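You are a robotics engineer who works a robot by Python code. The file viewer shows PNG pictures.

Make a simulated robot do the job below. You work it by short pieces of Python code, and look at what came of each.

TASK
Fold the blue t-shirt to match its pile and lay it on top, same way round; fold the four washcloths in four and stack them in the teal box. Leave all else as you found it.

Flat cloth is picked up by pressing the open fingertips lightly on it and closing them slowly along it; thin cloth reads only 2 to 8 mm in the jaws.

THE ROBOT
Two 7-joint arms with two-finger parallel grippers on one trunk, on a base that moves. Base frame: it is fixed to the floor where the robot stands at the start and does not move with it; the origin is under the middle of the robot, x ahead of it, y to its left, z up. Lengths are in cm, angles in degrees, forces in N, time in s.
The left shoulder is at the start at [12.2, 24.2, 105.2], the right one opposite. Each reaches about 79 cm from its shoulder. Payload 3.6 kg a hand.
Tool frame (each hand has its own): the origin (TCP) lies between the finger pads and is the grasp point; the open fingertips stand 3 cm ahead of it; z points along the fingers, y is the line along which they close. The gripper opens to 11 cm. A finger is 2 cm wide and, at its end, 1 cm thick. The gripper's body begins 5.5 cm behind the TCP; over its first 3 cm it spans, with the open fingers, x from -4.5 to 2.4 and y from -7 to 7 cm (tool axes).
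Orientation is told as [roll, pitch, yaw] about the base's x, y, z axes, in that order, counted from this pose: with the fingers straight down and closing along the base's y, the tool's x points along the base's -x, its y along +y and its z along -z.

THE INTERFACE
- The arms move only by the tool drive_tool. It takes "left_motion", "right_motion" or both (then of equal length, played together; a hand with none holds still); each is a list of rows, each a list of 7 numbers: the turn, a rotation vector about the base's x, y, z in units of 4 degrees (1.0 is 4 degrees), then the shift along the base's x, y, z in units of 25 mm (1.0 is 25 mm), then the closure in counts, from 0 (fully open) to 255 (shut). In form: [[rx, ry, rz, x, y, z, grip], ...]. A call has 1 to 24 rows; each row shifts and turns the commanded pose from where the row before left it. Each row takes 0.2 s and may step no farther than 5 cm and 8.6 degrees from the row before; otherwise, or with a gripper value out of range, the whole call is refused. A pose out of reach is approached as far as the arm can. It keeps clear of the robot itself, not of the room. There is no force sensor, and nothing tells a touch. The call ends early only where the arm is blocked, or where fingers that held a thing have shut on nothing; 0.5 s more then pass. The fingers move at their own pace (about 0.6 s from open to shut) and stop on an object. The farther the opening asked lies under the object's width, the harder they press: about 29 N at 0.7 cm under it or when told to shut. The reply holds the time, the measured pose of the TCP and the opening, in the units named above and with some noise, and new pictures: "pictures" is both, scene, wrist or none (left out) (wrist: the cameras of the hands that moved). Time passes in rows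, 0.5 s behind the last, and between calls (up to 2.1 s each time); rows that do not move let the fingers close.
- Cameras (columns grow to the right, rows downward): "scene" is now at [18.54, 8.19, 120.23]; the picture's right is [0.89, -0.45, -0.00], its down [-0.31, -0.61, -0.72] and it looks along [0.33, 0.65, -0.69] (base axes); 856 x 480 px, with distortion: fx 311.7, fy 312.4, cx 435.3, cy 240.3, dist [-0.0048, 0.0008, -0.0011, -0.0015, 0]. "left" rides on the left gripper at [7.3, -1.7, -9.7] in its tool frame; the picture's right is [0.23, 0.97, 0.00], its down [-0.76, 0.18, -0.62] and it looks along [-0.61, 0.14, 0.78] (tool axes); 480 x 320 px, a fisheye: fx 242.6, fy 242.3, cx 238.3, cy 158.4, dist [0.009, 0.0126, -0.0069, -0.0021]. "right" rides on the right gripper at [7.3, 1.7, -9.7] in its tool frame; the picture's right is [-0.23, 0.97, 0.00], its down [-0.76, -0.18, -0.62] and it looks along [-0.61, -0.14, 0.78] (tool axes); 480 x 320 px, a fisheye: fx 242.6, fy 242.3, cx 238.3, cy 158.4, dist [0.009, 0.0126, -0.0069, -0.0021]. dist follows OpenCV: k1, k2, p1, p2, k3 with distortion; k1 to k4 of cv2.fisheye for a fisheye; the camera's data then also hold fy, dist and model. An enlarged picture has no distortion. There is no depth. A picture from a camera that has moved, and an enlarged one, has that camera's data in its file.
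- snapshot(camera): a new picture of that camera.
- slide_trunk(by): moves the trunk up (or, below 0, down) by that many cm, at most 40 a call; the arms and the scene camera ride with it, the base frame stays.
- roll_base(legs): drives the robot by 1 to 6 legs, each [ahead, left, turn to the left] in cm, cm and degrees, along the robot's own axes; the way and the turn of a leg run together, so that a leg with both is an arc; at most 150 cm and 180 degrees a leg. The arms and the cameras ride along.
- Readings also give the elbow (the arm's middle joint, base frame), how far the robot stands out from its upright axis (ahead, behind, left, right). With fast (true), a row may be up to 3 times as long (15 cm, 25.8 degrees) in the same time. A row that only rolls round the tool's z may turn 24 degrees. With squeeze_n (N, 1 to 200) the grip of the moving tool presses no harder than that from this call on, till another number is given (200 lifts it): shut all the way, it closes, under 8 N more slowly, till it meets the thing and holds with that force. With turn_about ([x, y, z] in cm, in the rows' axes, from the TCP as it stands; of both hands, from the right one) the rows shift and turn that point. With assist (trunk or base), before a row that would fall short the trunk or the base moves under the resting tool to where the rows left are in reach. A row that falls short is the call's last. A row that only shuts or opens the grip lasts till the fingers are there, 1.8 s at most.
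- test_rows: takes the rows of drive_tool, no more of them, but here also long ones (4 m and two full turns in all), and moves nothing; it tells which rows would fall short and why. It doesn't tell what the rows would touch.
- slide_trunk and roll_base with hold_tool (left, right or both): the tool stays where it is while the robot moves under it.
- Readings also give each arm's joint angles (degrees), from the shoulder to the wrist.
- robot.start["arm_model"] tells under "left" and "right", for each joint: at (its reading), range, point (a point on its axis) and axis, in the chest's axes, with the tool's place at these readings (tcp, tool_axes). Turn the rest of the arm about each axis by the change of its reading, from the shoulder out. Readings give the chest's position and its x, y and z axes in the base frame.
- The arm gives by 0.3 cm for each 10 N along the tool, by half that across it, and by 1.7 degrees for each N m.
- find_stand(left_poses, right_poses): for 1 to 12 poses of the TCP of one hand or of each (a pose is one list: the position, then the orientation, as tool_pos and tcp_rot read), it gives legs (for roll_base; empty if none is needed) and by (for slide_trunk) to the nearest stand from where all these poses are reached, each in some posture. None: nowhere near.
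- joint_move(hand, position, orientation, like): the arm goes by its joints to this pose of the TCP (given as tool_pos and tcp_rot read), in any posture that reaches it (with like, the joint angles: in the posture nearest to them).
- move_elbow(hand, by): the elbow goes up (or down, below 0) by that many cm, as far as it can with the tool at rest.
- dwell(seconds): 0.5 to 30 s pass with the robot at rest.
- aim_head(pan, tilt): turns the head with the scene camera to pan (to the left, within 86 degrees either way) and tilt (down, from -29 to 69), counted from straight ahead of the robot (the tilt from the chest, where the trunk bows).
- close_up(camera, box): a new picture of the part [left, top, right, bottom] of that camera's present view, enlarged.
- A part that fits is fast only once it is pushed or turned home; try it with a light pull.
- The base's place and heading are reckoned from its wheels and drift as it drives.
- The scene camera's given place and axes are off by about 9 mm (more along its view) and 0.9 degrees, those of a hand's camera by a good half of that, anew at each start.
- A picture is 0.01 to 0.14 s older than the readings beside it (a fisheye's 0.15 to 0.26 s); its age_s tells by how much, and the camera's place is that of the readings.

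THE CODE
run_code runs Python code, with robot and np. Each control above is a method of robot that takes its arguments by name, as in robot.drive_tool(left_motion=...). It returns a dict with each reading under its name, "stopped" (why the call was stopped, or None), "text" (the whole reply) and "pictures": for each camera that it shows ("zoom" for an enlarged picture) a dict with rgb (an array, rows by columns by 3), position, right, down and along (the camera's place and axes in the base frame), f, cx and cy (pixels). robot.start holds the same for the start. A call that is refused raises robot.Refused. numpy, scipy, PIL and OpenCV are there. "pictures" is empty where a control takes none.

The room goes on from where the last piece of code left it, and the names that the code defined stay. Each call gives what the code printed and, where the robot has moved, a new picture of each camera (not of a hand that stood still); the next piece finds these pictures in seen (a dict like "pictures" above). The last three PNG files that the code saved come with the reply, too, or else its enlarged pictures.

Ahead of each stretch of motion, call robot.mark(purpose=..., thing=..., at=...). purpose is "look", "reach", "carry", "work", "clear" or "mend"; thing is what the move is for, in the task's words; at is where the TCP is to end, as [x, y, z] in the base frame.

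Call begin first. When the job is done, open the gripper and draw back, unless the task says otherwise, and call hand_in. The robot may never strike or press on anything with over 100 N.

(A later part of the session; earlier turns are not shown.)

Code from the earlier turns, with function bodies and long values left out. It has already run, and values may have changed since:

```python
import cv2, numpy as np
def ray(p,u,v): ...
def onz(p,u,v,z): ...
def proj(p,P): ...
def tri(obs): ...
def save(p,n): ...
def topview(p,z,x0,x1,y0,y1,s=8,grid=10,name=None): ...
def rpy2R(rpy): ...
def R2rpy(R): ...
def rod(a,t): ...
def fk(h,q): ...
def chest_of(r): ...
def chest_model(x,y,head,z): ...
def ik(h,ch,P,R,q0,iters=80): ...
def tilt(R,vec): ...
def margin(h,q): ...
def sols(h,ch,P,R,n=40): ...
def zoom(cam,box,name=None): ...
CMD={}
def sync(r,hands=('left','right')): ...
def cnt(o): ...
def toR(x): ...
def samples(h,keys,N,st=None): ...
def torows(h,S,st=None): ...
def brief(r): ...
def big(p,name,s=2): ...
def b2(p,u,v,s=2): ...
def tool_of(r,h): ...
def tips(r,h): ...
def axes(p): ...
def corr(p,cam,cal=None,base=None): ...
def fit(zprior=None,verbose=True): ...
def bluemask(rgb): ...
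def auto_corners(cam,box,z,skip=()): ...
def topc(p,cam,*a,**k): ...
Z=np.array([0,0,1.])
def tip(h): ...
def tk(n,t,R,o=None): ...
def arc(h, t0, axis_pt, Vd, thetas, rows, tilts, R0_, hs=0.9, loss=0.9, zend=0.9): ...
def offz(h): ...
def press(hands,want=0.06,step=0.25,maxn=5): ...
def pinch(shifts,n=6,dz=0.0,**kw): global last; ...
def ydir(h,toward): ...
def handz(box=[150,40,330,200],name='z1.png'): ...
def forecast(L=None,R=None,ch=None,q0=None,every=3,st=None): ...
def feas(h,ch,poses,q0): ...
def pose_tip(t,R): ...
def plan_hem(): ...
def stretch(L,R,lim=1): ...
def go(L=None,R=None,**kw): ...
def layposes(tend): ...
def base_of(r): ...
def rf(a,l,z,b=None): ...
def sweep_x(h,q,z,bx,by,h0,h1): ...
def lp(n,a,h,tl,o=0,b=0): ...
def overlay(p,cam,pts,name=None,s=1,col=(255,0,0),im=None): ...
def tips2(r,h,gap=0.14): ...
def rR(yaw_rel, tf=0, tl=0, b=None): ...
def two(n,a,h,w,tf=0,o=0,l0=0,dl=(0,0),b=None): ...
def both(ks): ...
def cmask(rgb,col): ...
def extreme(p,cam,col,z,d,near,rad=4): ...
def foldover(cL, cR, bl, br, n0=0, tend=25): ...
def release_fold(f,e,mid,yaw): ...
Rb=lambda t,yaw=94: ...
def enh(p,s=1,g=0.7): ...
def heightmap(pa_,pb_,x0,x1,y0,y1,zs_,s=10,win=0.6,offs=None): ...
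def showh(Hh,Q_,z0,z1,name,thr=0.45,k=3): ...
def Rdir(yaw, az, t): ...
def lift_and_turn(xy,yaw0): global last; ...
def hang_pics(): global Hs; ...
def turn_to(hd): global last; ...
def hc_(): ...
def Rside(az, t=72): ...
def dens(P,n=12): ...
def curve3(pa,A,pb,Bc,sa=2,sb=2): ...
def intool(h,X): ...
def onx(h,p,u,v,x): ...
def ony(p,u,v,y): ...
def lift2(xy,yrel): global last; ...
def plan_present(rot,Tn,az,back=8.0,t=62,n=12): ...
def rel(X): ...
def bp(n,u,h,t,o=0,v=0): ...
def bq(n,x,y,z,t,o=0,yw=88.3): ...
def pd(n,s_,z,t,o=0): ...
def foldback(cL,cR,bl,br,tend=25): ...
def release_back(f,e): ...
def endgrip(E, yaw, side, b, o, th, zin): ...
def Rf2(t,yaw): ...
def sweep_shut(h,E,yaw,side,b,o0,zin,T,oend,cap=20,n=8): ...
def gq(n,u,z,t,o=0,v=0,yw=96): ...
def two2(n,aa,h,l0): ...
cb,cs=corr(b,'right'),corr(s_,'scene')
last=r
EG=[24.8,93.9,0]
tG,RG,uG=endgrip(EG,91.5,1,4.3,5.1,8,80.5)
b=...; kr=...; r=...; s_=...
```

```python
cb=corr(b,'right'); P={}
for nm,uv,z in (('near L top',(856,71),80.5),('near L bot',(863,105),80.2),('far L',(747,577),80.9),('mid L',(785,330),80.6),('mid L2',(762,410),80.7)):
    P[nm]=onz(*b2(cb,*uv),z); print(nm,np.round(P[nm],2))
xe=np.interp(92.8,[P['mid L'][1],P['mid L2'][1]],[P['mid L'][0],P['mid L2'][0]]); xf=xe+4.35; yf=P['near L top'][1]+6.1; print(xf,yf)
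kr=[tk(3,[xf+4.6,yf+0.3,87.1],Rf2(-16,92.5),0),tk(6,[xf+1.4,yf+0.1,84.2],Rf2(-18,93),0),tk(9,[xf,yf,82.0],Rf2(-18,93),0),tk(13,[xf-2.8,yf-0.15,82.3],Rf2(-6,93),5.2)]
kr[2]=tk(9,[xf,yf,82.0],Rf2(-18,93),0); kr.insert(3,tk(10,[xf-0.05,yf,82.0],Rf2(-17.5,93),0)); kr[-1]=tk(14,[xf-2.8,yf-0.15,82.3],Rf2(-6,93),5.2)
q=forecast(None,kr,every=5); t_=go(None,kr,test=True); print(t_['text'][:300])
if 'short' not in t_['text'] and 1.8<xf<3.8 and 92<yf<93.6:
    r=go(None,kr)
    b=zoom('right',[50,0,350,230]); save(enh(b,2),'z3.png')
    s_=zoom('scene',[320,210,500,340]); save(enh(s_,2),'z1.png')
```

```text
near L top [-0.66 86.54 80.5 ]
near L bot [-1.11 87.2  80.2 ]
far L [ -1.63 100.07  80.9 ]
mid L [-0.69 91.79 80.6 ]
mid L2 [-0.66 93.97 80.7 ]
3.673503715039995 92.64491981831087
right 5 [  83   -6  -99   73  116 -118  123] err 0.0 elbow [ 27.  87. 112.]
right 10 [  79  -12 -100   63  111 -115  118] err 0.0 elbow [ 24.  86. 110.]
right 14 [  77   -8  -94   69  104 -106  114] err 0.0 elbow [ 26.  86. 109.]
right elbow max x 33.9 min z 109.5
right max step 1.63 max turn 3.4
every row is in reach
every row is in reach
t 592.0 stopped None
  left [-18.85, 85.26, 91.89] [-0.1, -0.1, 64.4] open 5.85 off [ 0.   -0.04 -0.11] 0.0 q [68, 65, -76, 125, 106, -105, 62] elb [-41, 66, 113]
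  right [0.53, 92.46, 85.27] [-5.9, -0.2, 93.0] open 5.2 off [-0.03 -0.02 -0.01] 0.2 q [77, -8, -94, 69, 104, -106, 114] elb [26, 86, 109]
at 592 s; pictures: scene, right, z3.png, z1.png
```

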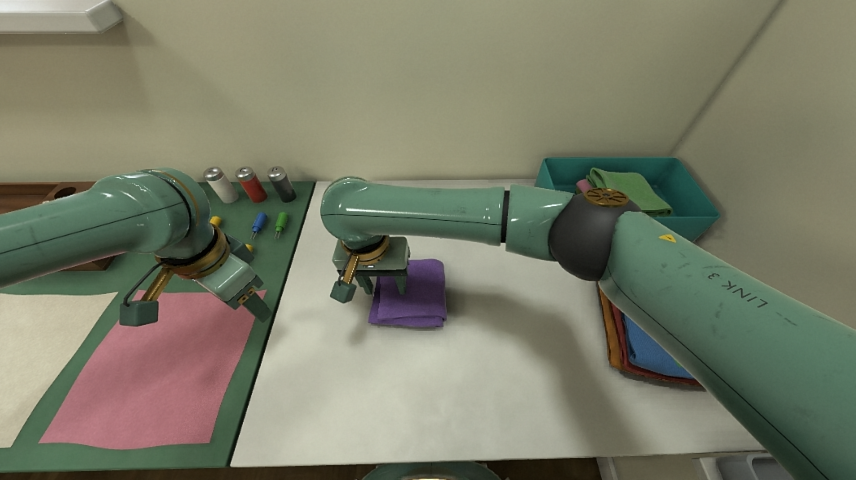

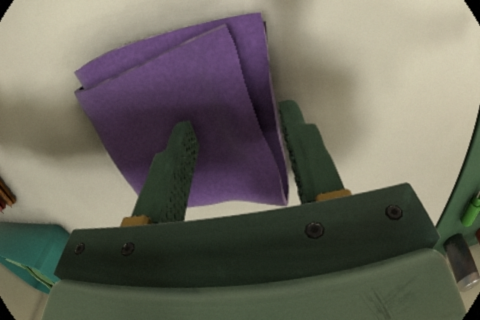

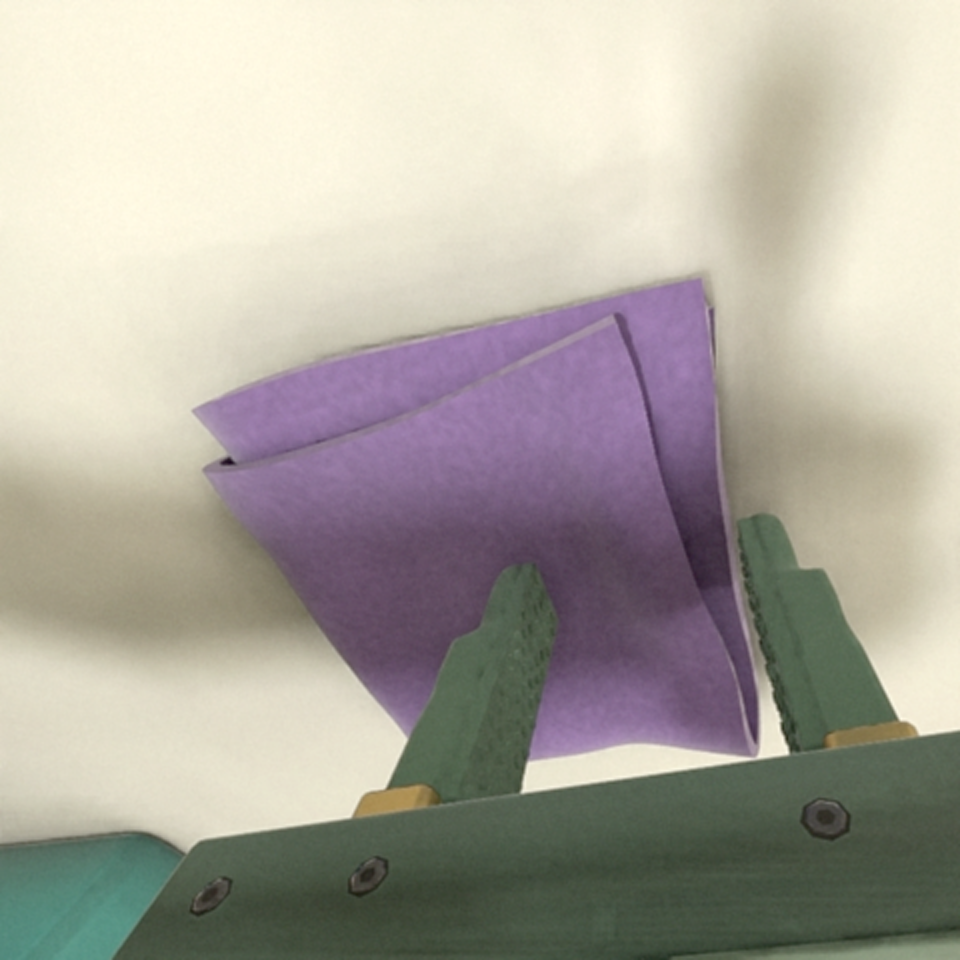

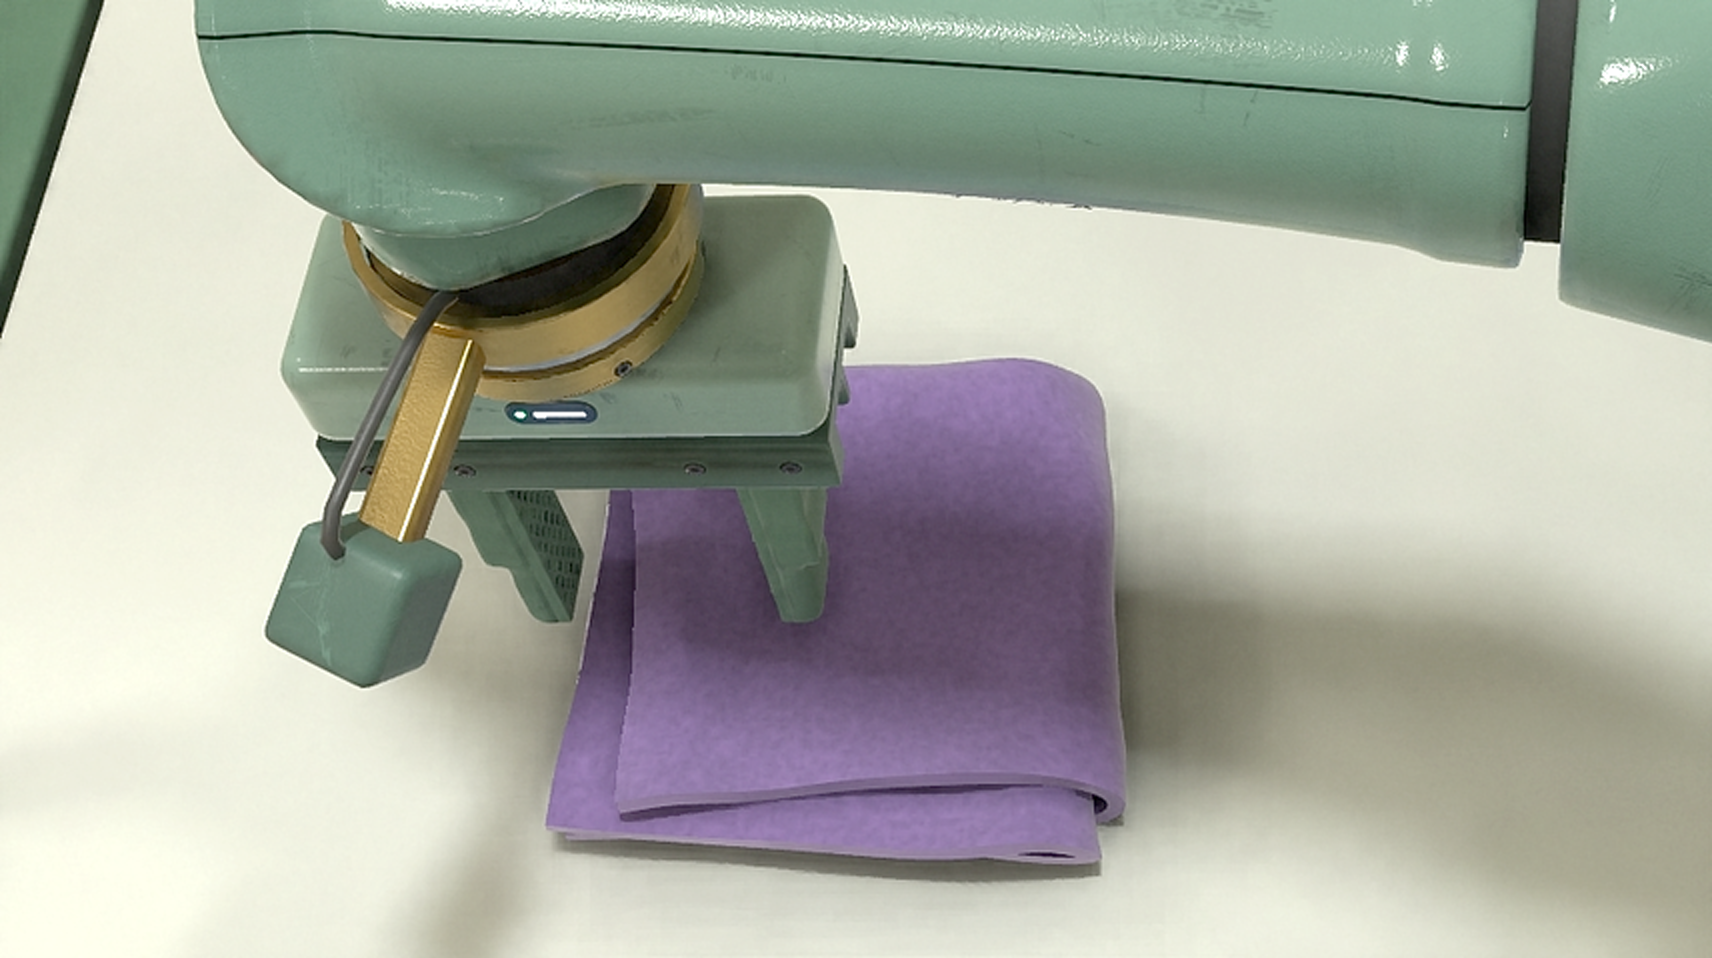

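```python
tH,RH,uH=endgrip([-0.8,92.7,0],93,-1,4.6,5.8,11,81.55)
t0=tip('right')
kr=[tk(3,t0+np.array([0.5,-0.2,4.8]),Rf2(-2,94),5.2),tk(13,rf(33,-8,99),rR(25),3.0)]
kl=[tk(5,tip('left')+np.array([1.5,0.8,0.6]),rR(-24),5.8),tk(16,tH+4.5*Z,RH,5.8)]
q=forecast(kl,kr,every=4); t_=go(kl,kr,test=True); print(t_['text'][:300])
if 'short' not in t_['text']:
    robot.mark(purpose='reach',thing='purple washcloth',at=[float(v) for v in tH-3*RH[:,2]])
    r=go(kl,kr)
    a=zoom('left',[90,10,350,230]); save(enh(a,2),'z2.png')
    s_=zoom('scene',[320,210,500,340]); save(enh(s_,2),'z1.png')
```

```text
left 4 [  70   63  -76  125  108 -107   69] err 0.0 elbow [-40.  67. 113.]
left 8 [  71   55  -77  121  107 -106   80] err 0.0 elbow [-38.  71. 112.]
left 12 [  70   40  -79  111  103 -102   92] err 0.0 elbow [-32.  76. 109.]
left 16 [ 69  32 -79 105  99 -98  98] err 0.0 elbow [-28.  78. 107.]
left elbow max x -28.4 min z 107.4
right 4 [  83   -1  -91   83  110 -109  117] err 0.0 elbow [ 30.  88. 113.]
right 8 [  90   15  -89  110  120 -113  119] err 0.0 elbow [ 38.  89. 116.]
right 12 [  95   28  -86  129  127 -115  116] err 0.0 elbow [ 46.  88. 119.]
right 16 [  95   29  -86  130  128 -115  114] err 0.0 elbow [ 46.  88. 119.]
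right elbow max x 46.0 min z 109.8
left max step 2.51 max turn 2.7
right max step 3.08 max turn 3.0
every row is in reach
every row is in reach
t 595.4 stopped None
  left [0.4, 92.76, 88.29] [-11.1, 0.1, 92.9] open 5.85 off [ 0.02 -0.   -0.15] 0.2 q [69, 32, -79, 104, 100, -97, 98] elb [-28, 78, 108]
  right [17.54, 83.05, 102.02] [0.1, -0.3, 119.4] open 3.2 off [ 0.03 -0.03  0.02] 0.3 q [94, 29, -85, 130, 128, -115, 115] elb [46, 88, 119]
at 595 s; pictures: scene, right, left, z2.png, z1.png
```

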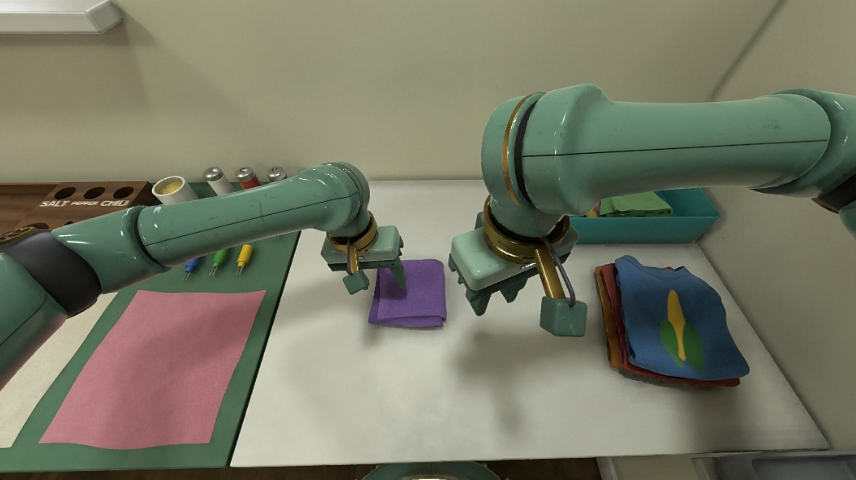

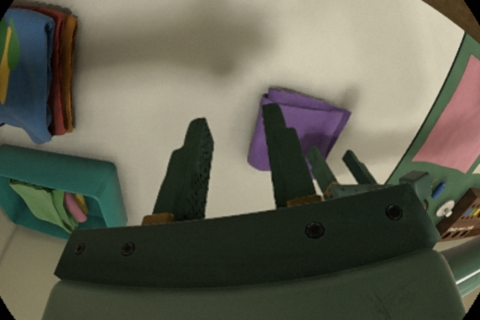

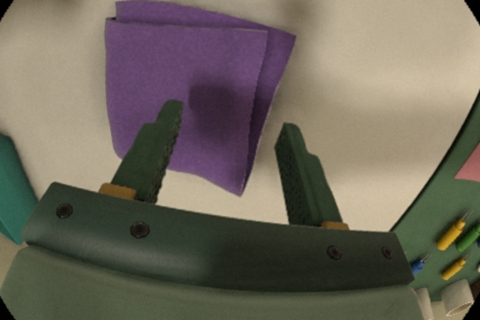

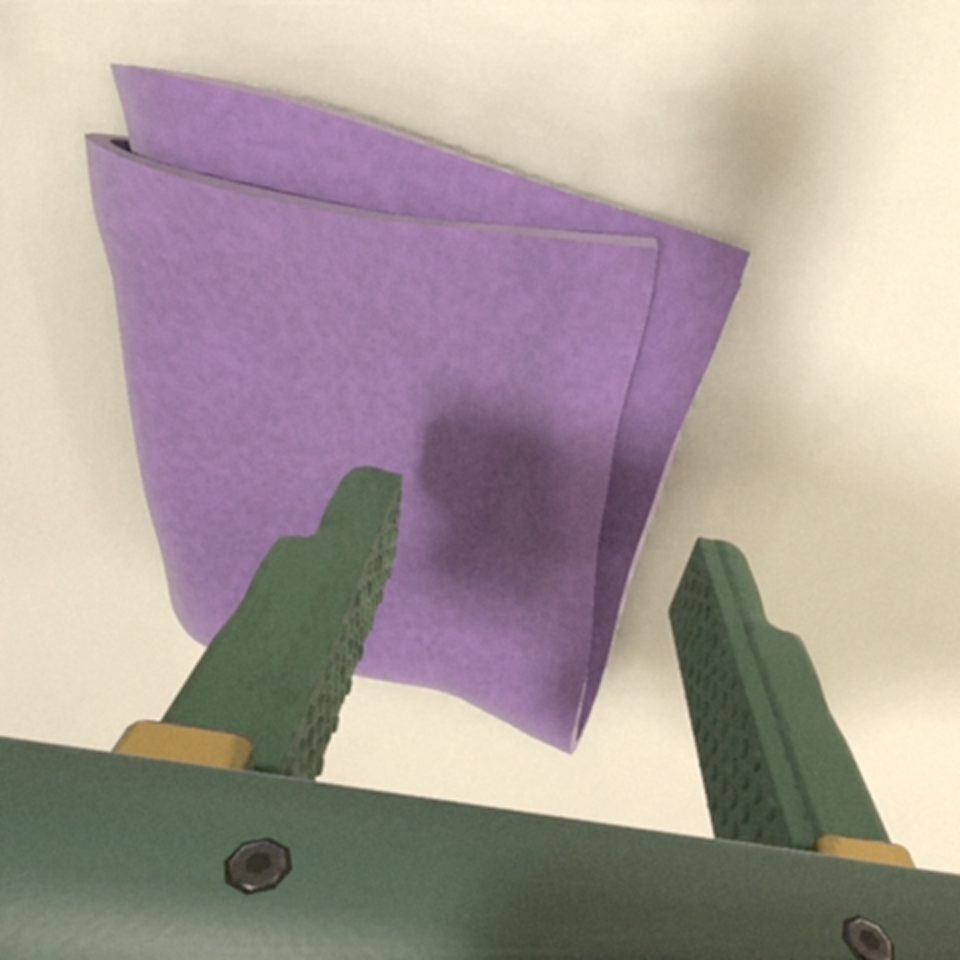

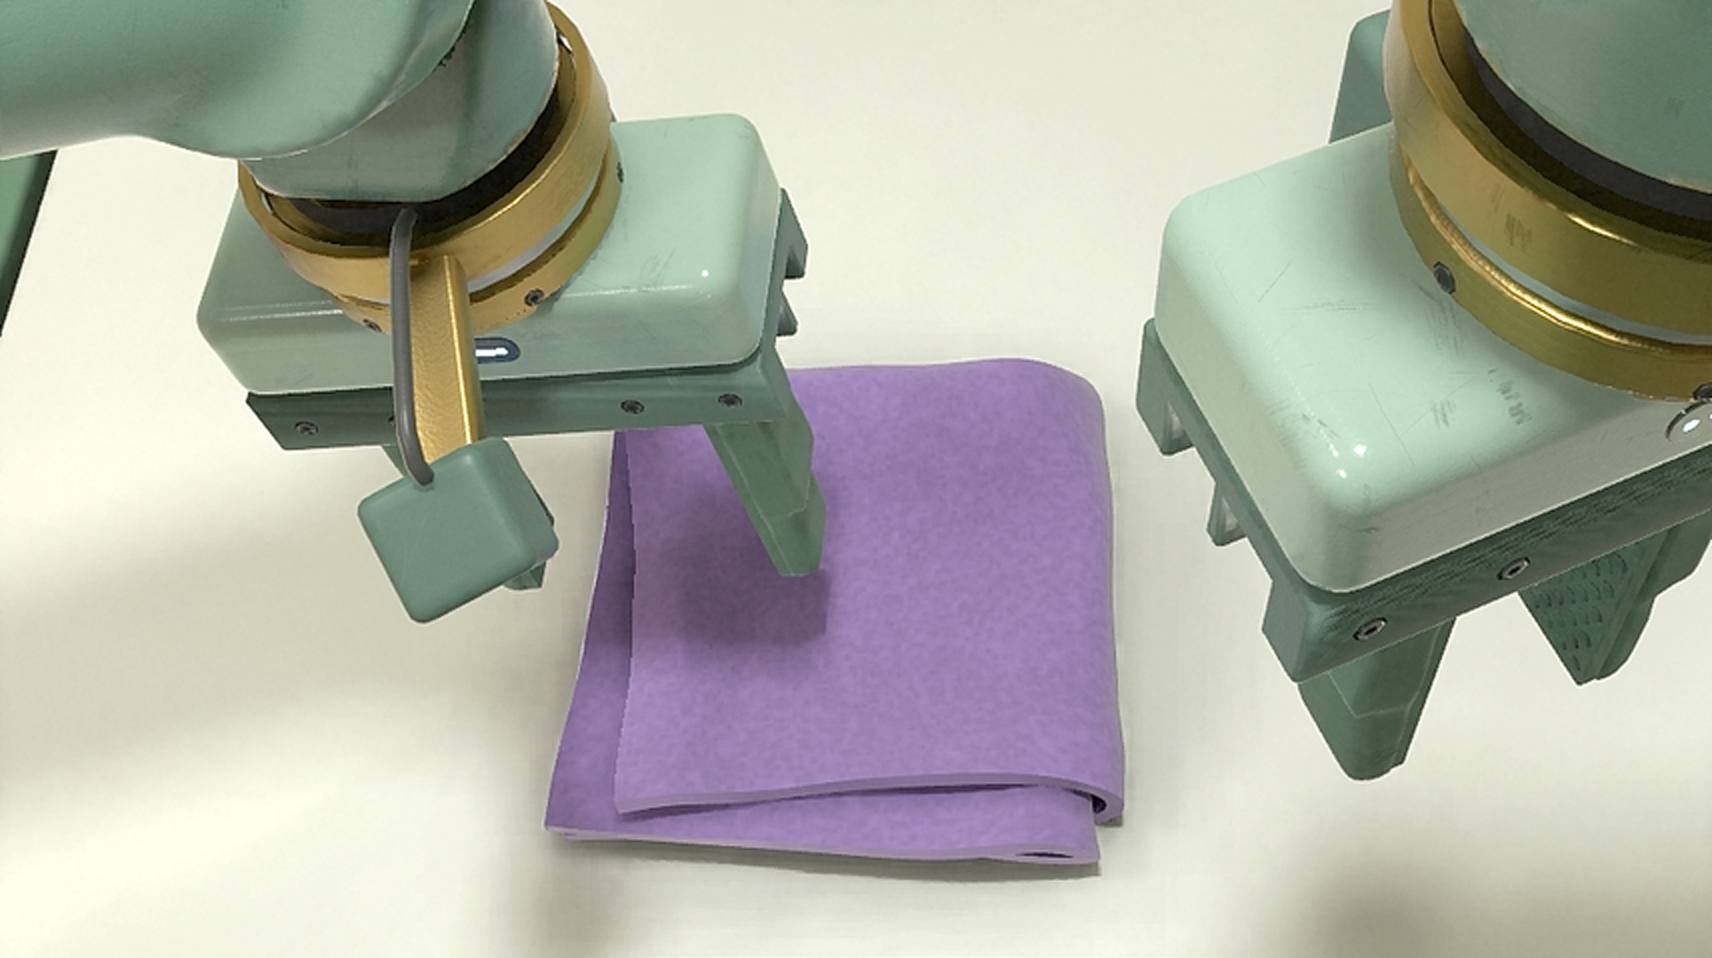

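```python
ca=corr(a,'left'); P={}
for nm,uv,z in (('L3 corner',(749,253),81.2),('L4 corner',(657,243),81.6),('L3 a',(680,440),81.3),('L3 b',(655,510),81.3),('L4 a',(612,455),81.7),('L4 b',(600,530),81.8),('far-left',(574,752),82.6),('fold near in',(111,66),81.2),('fold near',(86,136),81.7),('fold far',(185,625),82),('fold mid',(130,390),81.6)):
    P[nm]=onz(*b2(ca,*uv),z); print(nm,np.round(P[nm],2))
xe=(P['L3 a'][0]+P['L3 b'][0])/2; print(xe)
EG=[xe+0.3,92.7,0]
tG,RG,uG=endgrip(EG,93,-1,4.6,5.8,11,81.45)
if -1.8<xe<-0.3:
    r=go([tk(3,tG+1.0*Z,RG,5.8),tk(5,tG,RG,5.8)],None)
    press(['left'],want=0.04,step=0.15,maxn=3); print(tip('left'),offz('left'))
    a=zoom('left',[120,30,340,220]); save(enh(a,2),'z2.png')
```

```text
L3 corner [-1.02 87.04 81.2 ]
L4 corner [ 0.82 87.37 81.6 ]
L3 a [-1.09 91.1  81.3 ]
L3 b [-1.14 92.99 81.3 ]
L4 a [ 0.33 91.84 81.7 ]
L4 b [ 0.02 93.78 81.8 ]
far-left [ -1.45 100.79  82.6 ]
fold near in [12.91 87.63 81.2 ]
fold near [13.28 88.97 81.7 ]
fold far [ 11.65 101.71  82.  ]
fold mid [12.99 94.52 81.6 ]
-1.1144850102923214
t 596.6 stopped None
  left [0.42, 92.75, 83.92] [-11.2, -0.1, 92.8] open 5.85 off [ 0.06 -0.01  0.08] 0.3 q [64, 31, -80, 100, 93, -92, 93] elb [-28, 77, 105]
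  right [17.54, 83.03, 102.04] [0.1, -0.3, 119.4] open 3.2 off [ 0.03 -0.05  0.04] 0.3 q [94, 29, -85, 130, 128, -115, 115] elb [46, 88, 119]
[ 0.94 92.79 80.9 ] 0.07846453624898686
at 597 s; pictures: scene, left, z2.png
```

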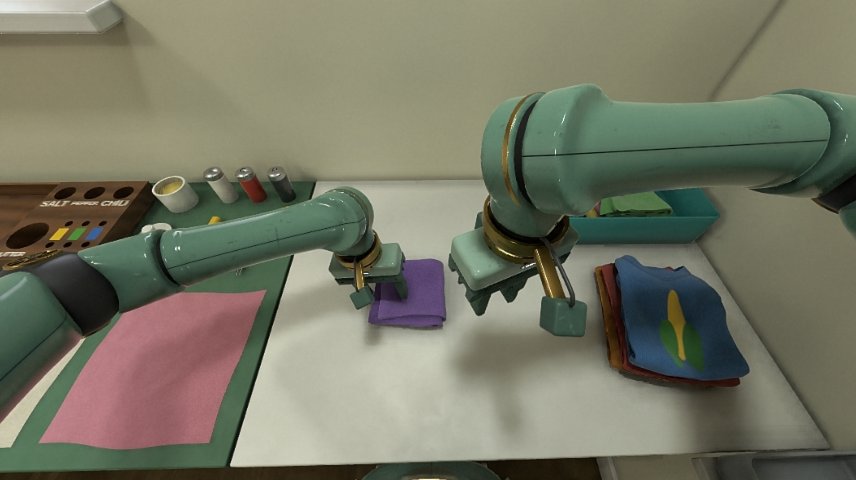

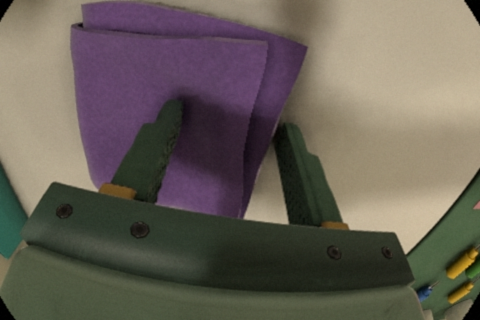

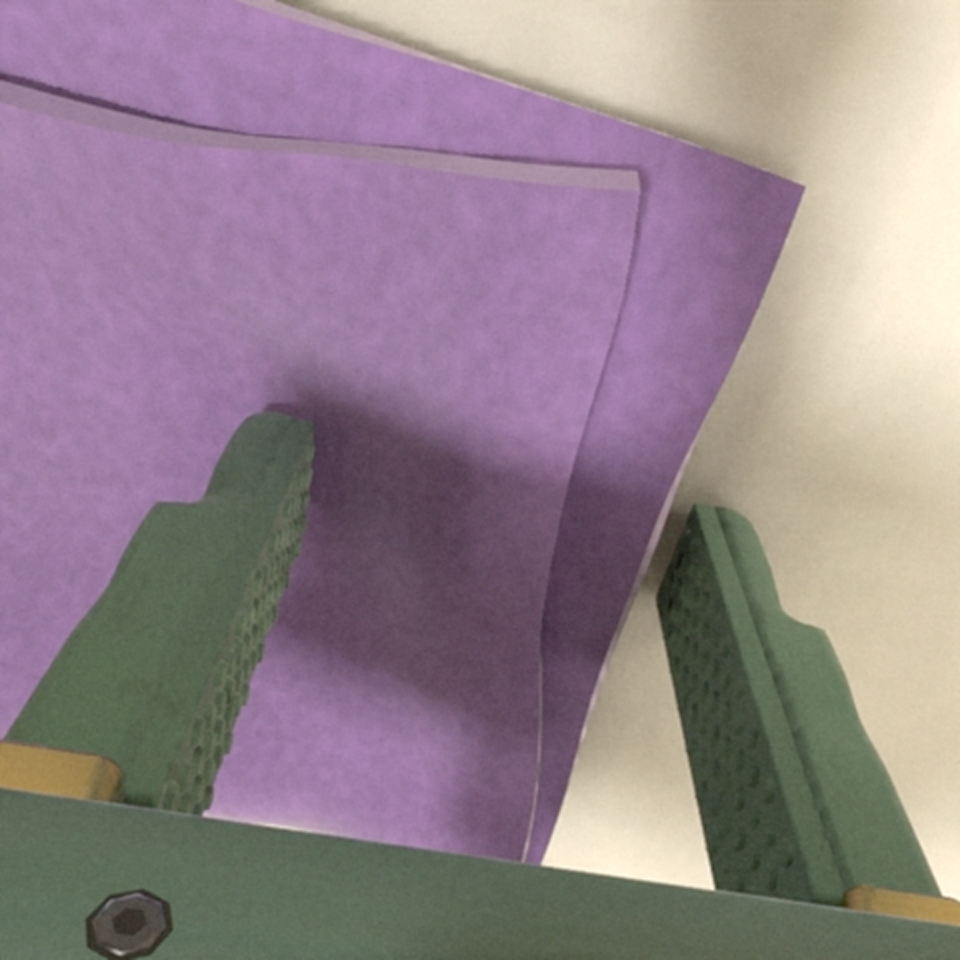

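```python
r=sweep_shut('left',EG,93,-1,4.6,5.8,81.35,1.26,1.4)
a=zoom('left',[120,30,340,220]); save(enh(a,2),'z2.png')
s_=zoom('scene',[330,230,490,340]); save(enh(s_,2),'z1.png'); print(tip('left'))
```

```text
!! t: 599.2
left_tool_pos: [2.05, 92.88, 84.03]
left_tcp_rot: [-20.2, -0.1, 93.0]
left_opening: 1.87
left_joint angles: [60.2, 31.7, -75.7, 100.3, 91.8, -84.2, 85.9]
left_elbow: [-28.22, 76.01, 104.01]
right_tool_pos: [17.52, 83.04, 102.0]
right_tcp_rot: [0.1, -0.3, 119.4]
right_opening: 3.2
right_joint angles: [94.3, 29.2, -85.4, 130.4, 127.8, -115.1, 114.5]
right_elbow: [46.0, 87.99, 119.01]
left joints allow a turn about the tool's z of: [250.0, -80.0]
trunk travel left (down, up): [-31.9, 44.4]
robot x, y, heading: [12.12, 49.55, 94.5]
stands out: [49.0, 33.0, 45.0, 43.0]
chest position: [11.78, 54.53, 120.6]
chest axes: [[-0.0799, 0.9882, -0.1308], [-0.9968, -0.0806, 0.0], [-0.0106, 0.1304, 0.9914]]
head pan, tilt: [0.0, 52.1]
stopped in row 8 (left hand): the held thing left the tool; the commanded pose is now the measured one
t 599.2 stopped stopped in row 8 (left hand): the held thing left the tool; the commanded pose is now the measured one
  left [2.05, 92.88, 84.03] [-20.2, -0.1, 93.0] open 1.87 off [-0.05  0.03  0.1 ] 0.2 q [60, 32, -76, 100, 92, -84, 86] elb [-28, 76, 104]
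  right [17.52, 83.04, 102.0] [0.1, -0.3, 119.4] open 3.2 off [ 0.01 -0.04  0.  ] 0.3 q [94, 29, -85, 130, 128, -115, 114] elb [46, 88, 119]
[ 3.08 92.94 81.21]
at 599 s; pictures: scene, left, z2.png, z1.png
```

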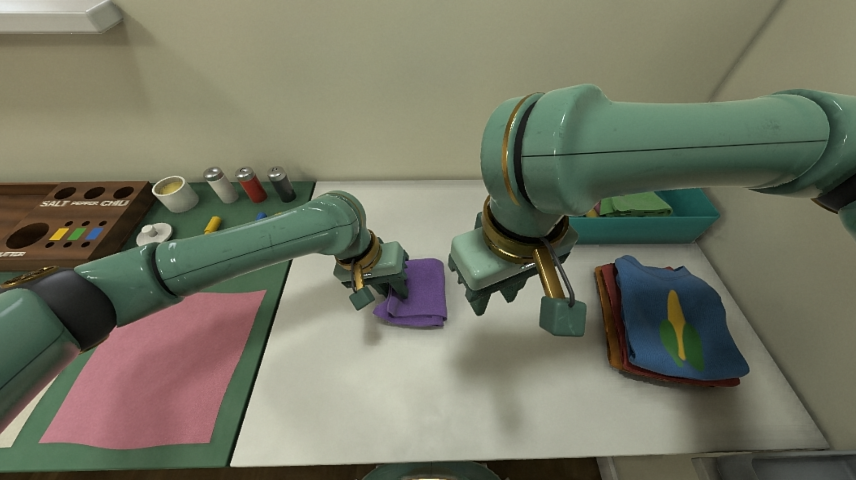

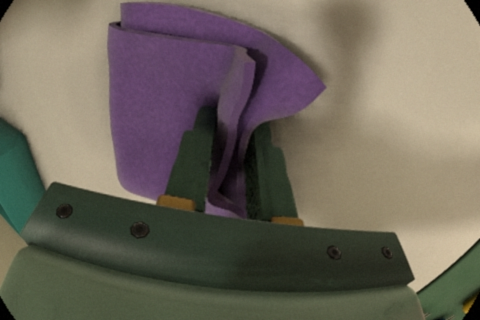

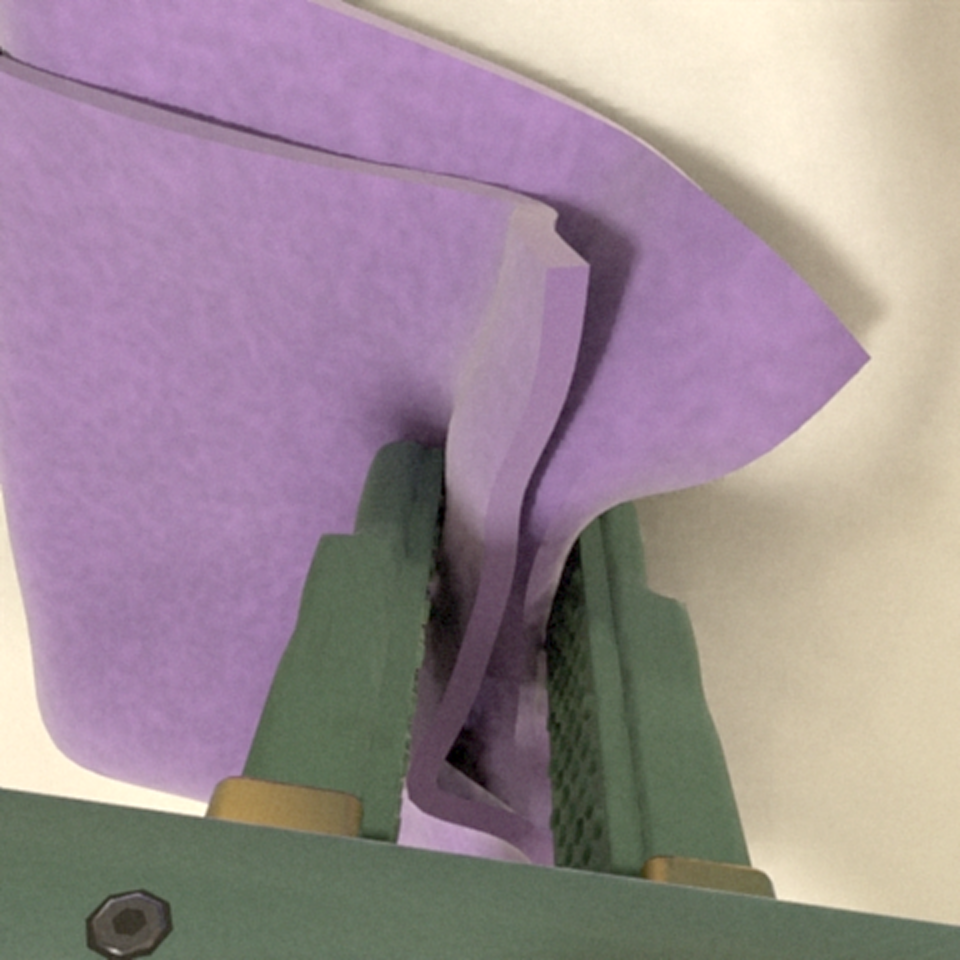

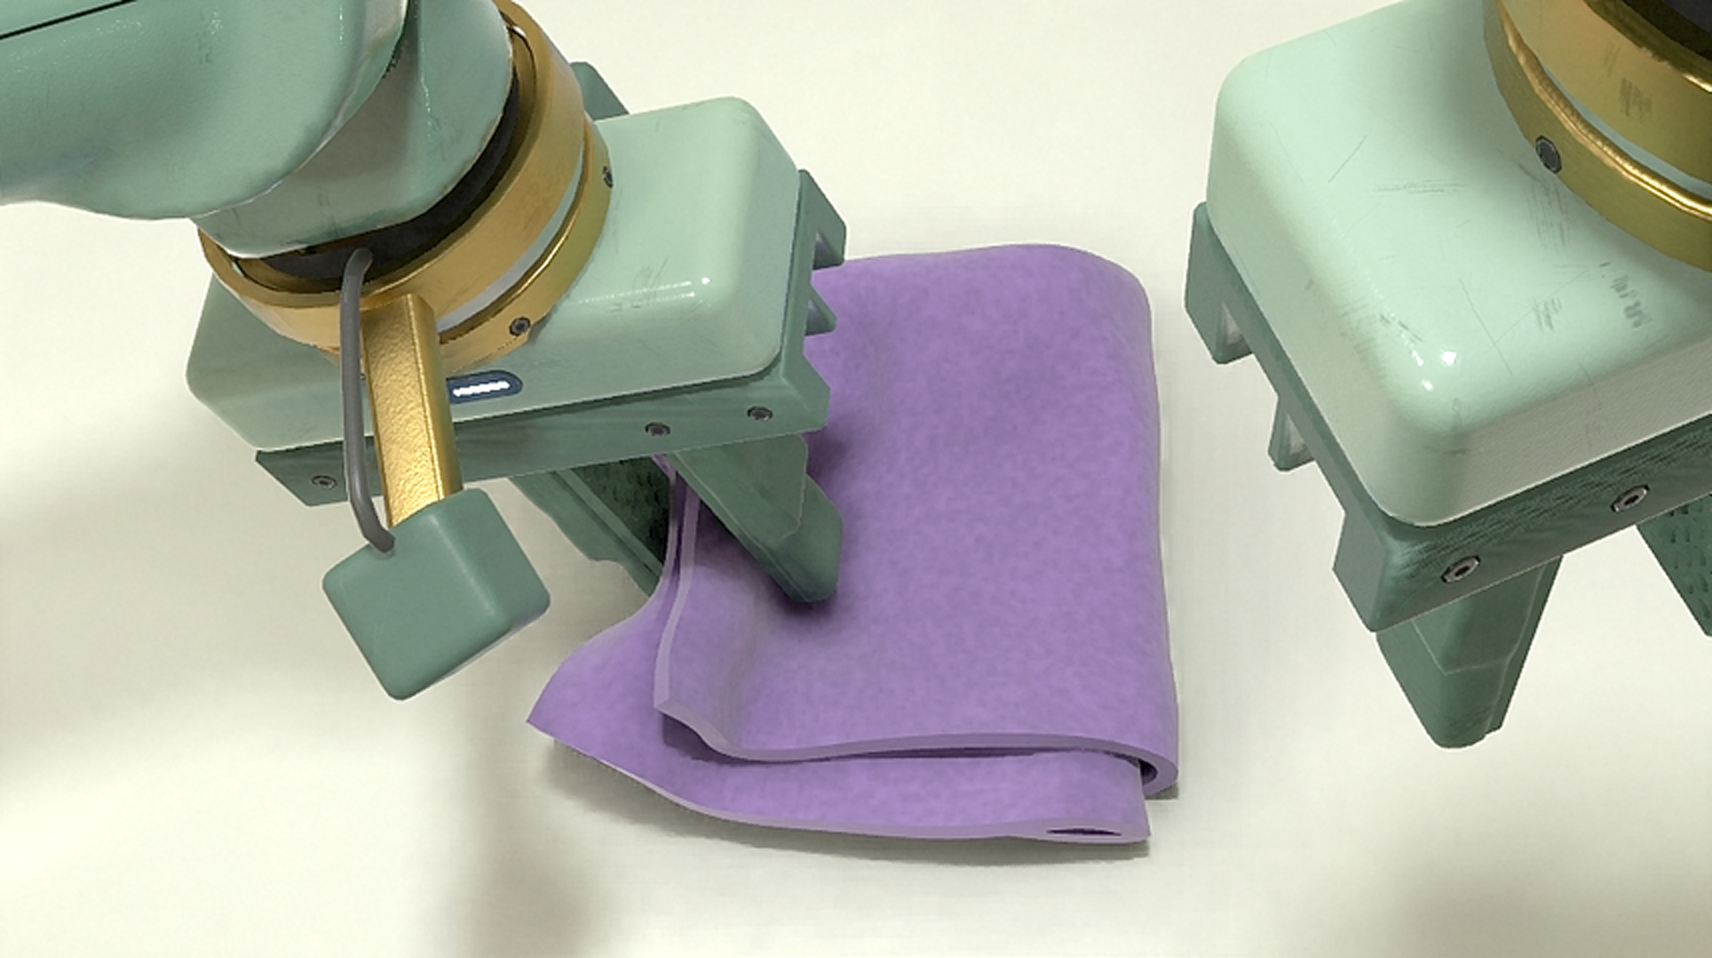

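```python
CMD['left']['o']=1.6
r=pinch({'left':[0.2,0.01,0.1]},n=2)
if r['left_opening']>1.5 or r['stopped']: r=go([(2,CMD['left']['p'],CMD['left']['R'],0)],None)
print(tip('left')); TP=tip('left').copy()
if 0.95<r['left_opening']<1.5:
    robot.mark(purpose='carry',thing='purple washcloth',at=[50,117,91])
    kl=[tk(3,TP+np.array([1.1,0.1,4.2]),Rf2(-18,93),0),tk(6,TP+np.array([1.9,0.3,9.7]),Rf2(-12,95),0),tk(10,TP+np.array([-3,0.6,17.7]),Rf2(-8,99),0)]
    r=go(kl,None)
    a=zoom('left',[120,10,340,220]); save(enh(a,2),'z2.png')
    s_=zoom('scene',[300,150,480,300]); save(enh(s_,2),'z1.png')
```

```text
t 600.0 stopped None
  left [2.24, 92.89, 84.17] [-20.2, 0.0, 93.3] open 1.21 off [-0.01  0.    0.04] 0.3 q [60, 32, -76, 100, 92, -84, 86] elb [-28, 76, 104]
  right [17.5, 83.06, 102.0] [0.1, -0.3, 119.4] open 3.2 off [-0.01 -0.02  0.  ] 0.3 q [94, 29, -85, 130, 128, -115, 114] elb [46, 88, 119]
[ 3.28 92.95 81.31]
t 602.5 stopped None
  left [-0.14, 93.51, 101.95] [-8.0, 0.0, 98.9] open 1.16 off [-0.01  0.03 -0.04] 0.1 q [90, 32, -80, 109, 122, -109, 115] elb [-29, 81, 117]
  right [17.52, 83.07, 101.99] [0.1, -0.2, 119.4] open 3.2 off [ 0.01 -0.01 -0.01] 0.2 q [94, 29, -85, 130, 128, -115, 114] elb [46, 88, 119]
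at 603 s; pictures: scene, left, z2.png, z1.png
```

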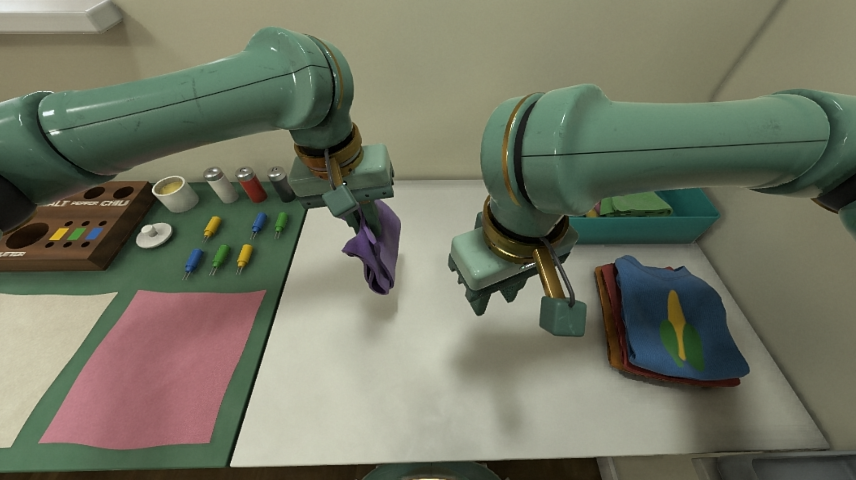

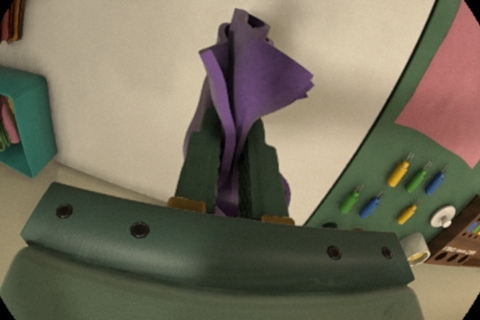

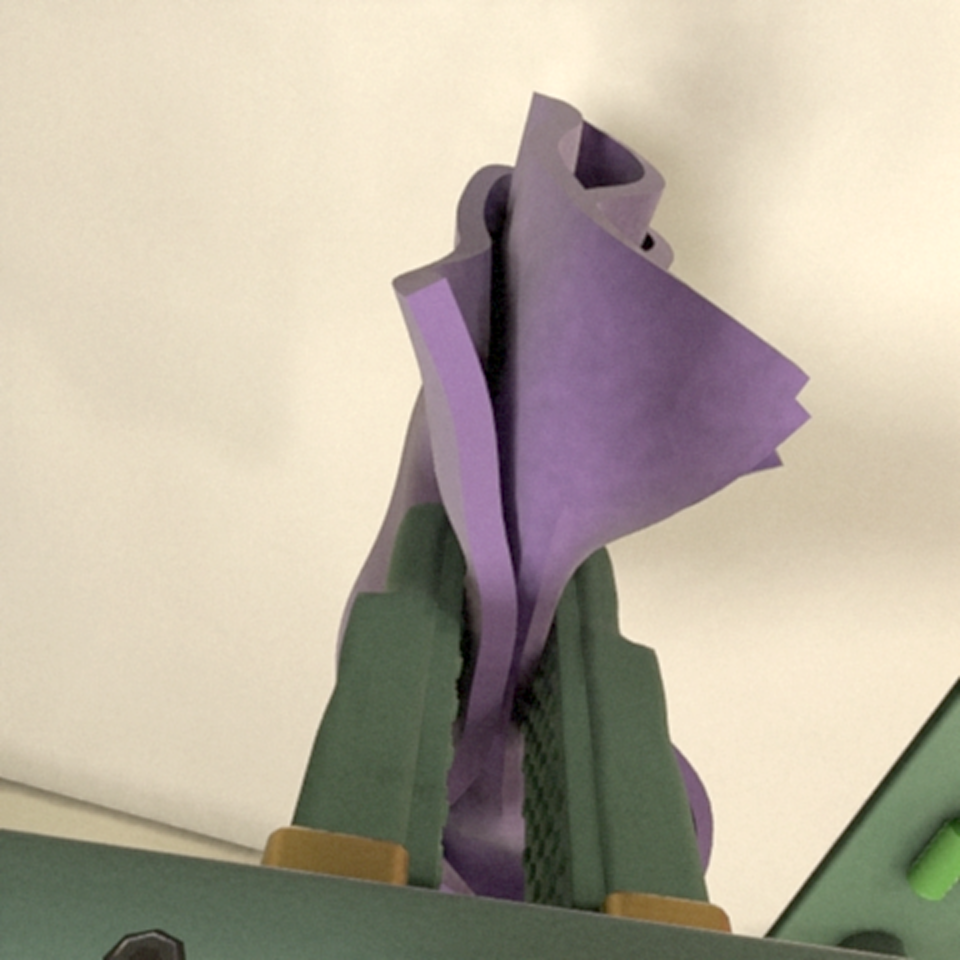

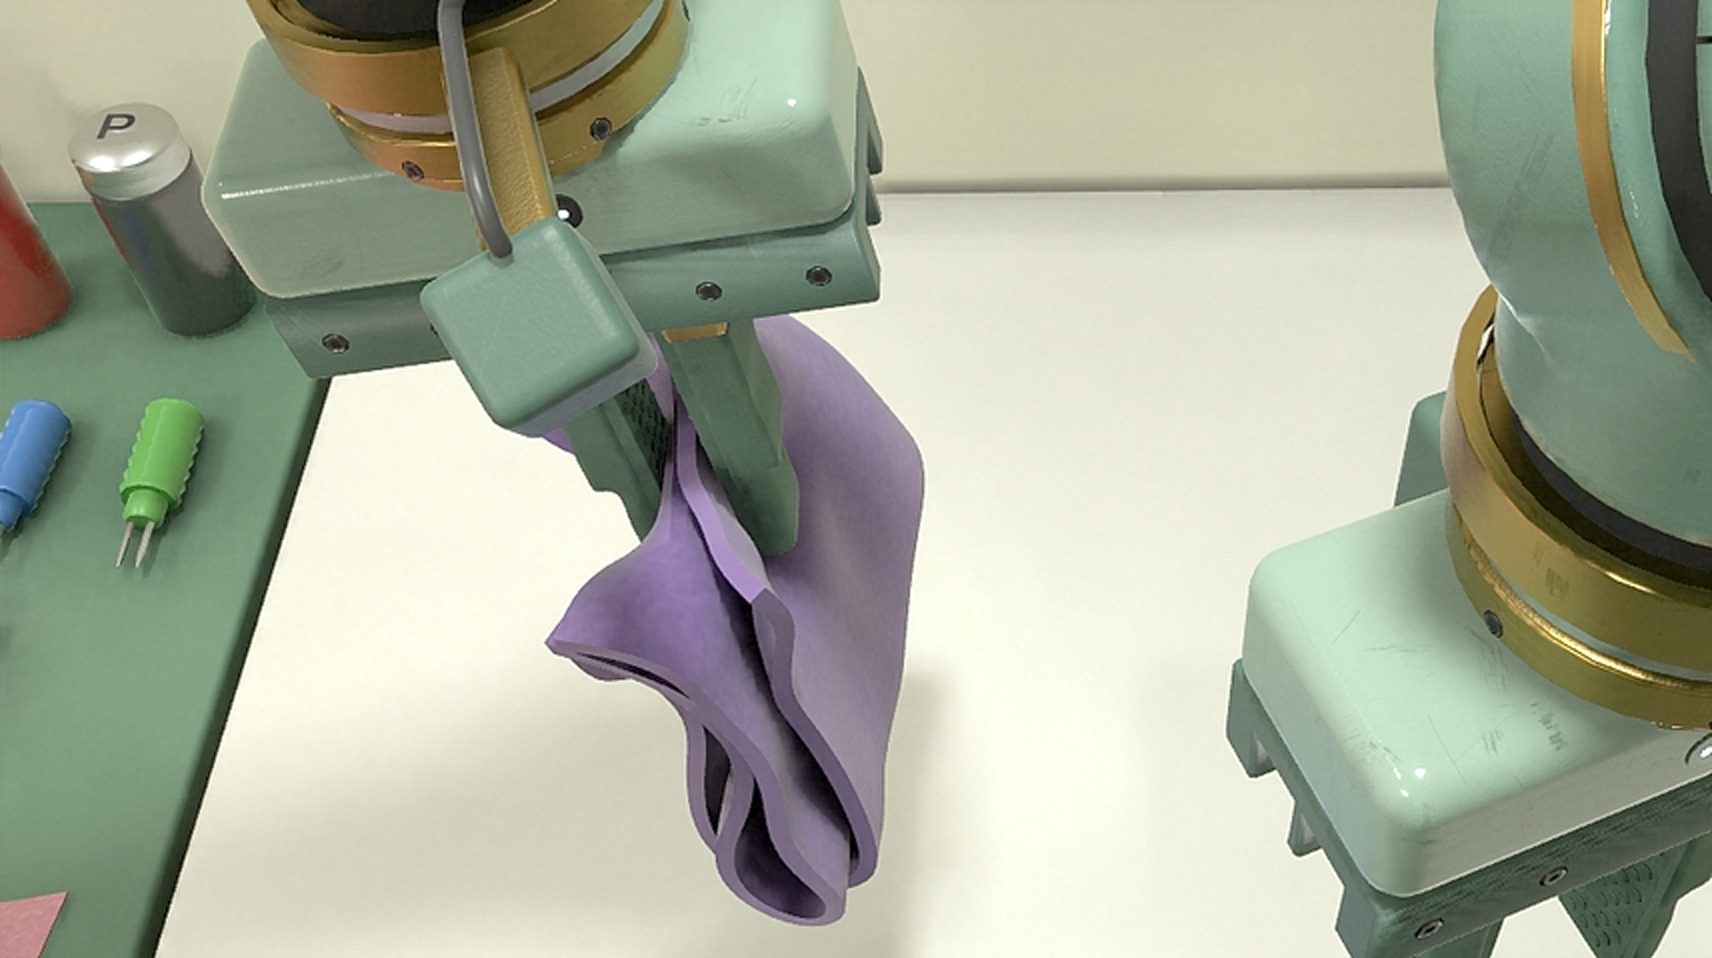

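```python
b0=base_of(last)
kl=[tk(7,rf(46,22,104),rR(15),0)]; kr=[tk(7,rf(33,3,97),rR(30),3.0)]
q=forecast(kl,kr,every=7); t_=go(kl,kr,test=True); print(t_['text'][:200])
sx=sweep_x('right',q['right'],120.5,b0[0],b0[1],95,20); print(sx)
if 'short' not in t_['text'] and sx<67:
    r=go(kl,kr)
    sx=sweep_x('right',np.array(last['right_joint angles']),120.5,b0[0],b0[1],95,20); print(sx)
    if sx<67.5:
        turn_to(26.5); brief(last)
        s_=zoom('scene',[120,130,340,290]); save(enh(s_,2),'z1.png')
        cs=corr(s_,'scene'); im=topview(cs,88.5,30,72,100,132,s=20,grid=5); save(im,'z3.png')
```

```text
left 7 [ 101   48  -83  109  136 -121  117] err 0.0 elbow [-36.  76. 122.]
left elbow max x -29.2 min z 117.6
right 7 [  92    8  -88  114  124 -115  114] err 0.0 elbow [ 34.  90. 117.]
right elbow max x 45.3 min z 117.3
left max step 3.02 max turn 2.3
right max step 2.38 max turn 0.9
every row is in reach
every row is in reach
65.20039067937071
t 606.1 stopped None
  left [-13.4, 93.67, 106.93] [0.0, 0.0, 109.5] open 1.16 off [ 0.02 -0.01 -0.07] 0.0 q [100, 48, -83, 109, 136, -121, 118] elb [-36, 76, 122]
  right [6.54, 82.24, 100.0] [0.0, 0.0, 124.0] open 3.2 off [-0.    0.03  0.  ] 0.5 q [92, 8, -88, 114, 123, -114, 114] elb [35, 90, 118]
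65.24348573622044
[12.11, 49.71, 25.1] None 1.12 3.2
t 609.3 stopped None
  left [44.53, 88.88, 106.95] [0.1, 0.0, 40.0] open 1.12 off [0. 0. 0.] 0.0 q [100, 48, -84, 109, 136, -121, 118] elb [20, 104, 122]
  right [40.73, 66.24, 100.01] [0.1, 0.0, 54.7] open 3.2 off [0. 0. 0.] 0.0 q [92, 8, -88, 114, 123, -114, 114] elb [57, 42, 118]
at 609 s; pictures: scene, right, left, z1.png, z3.png
```

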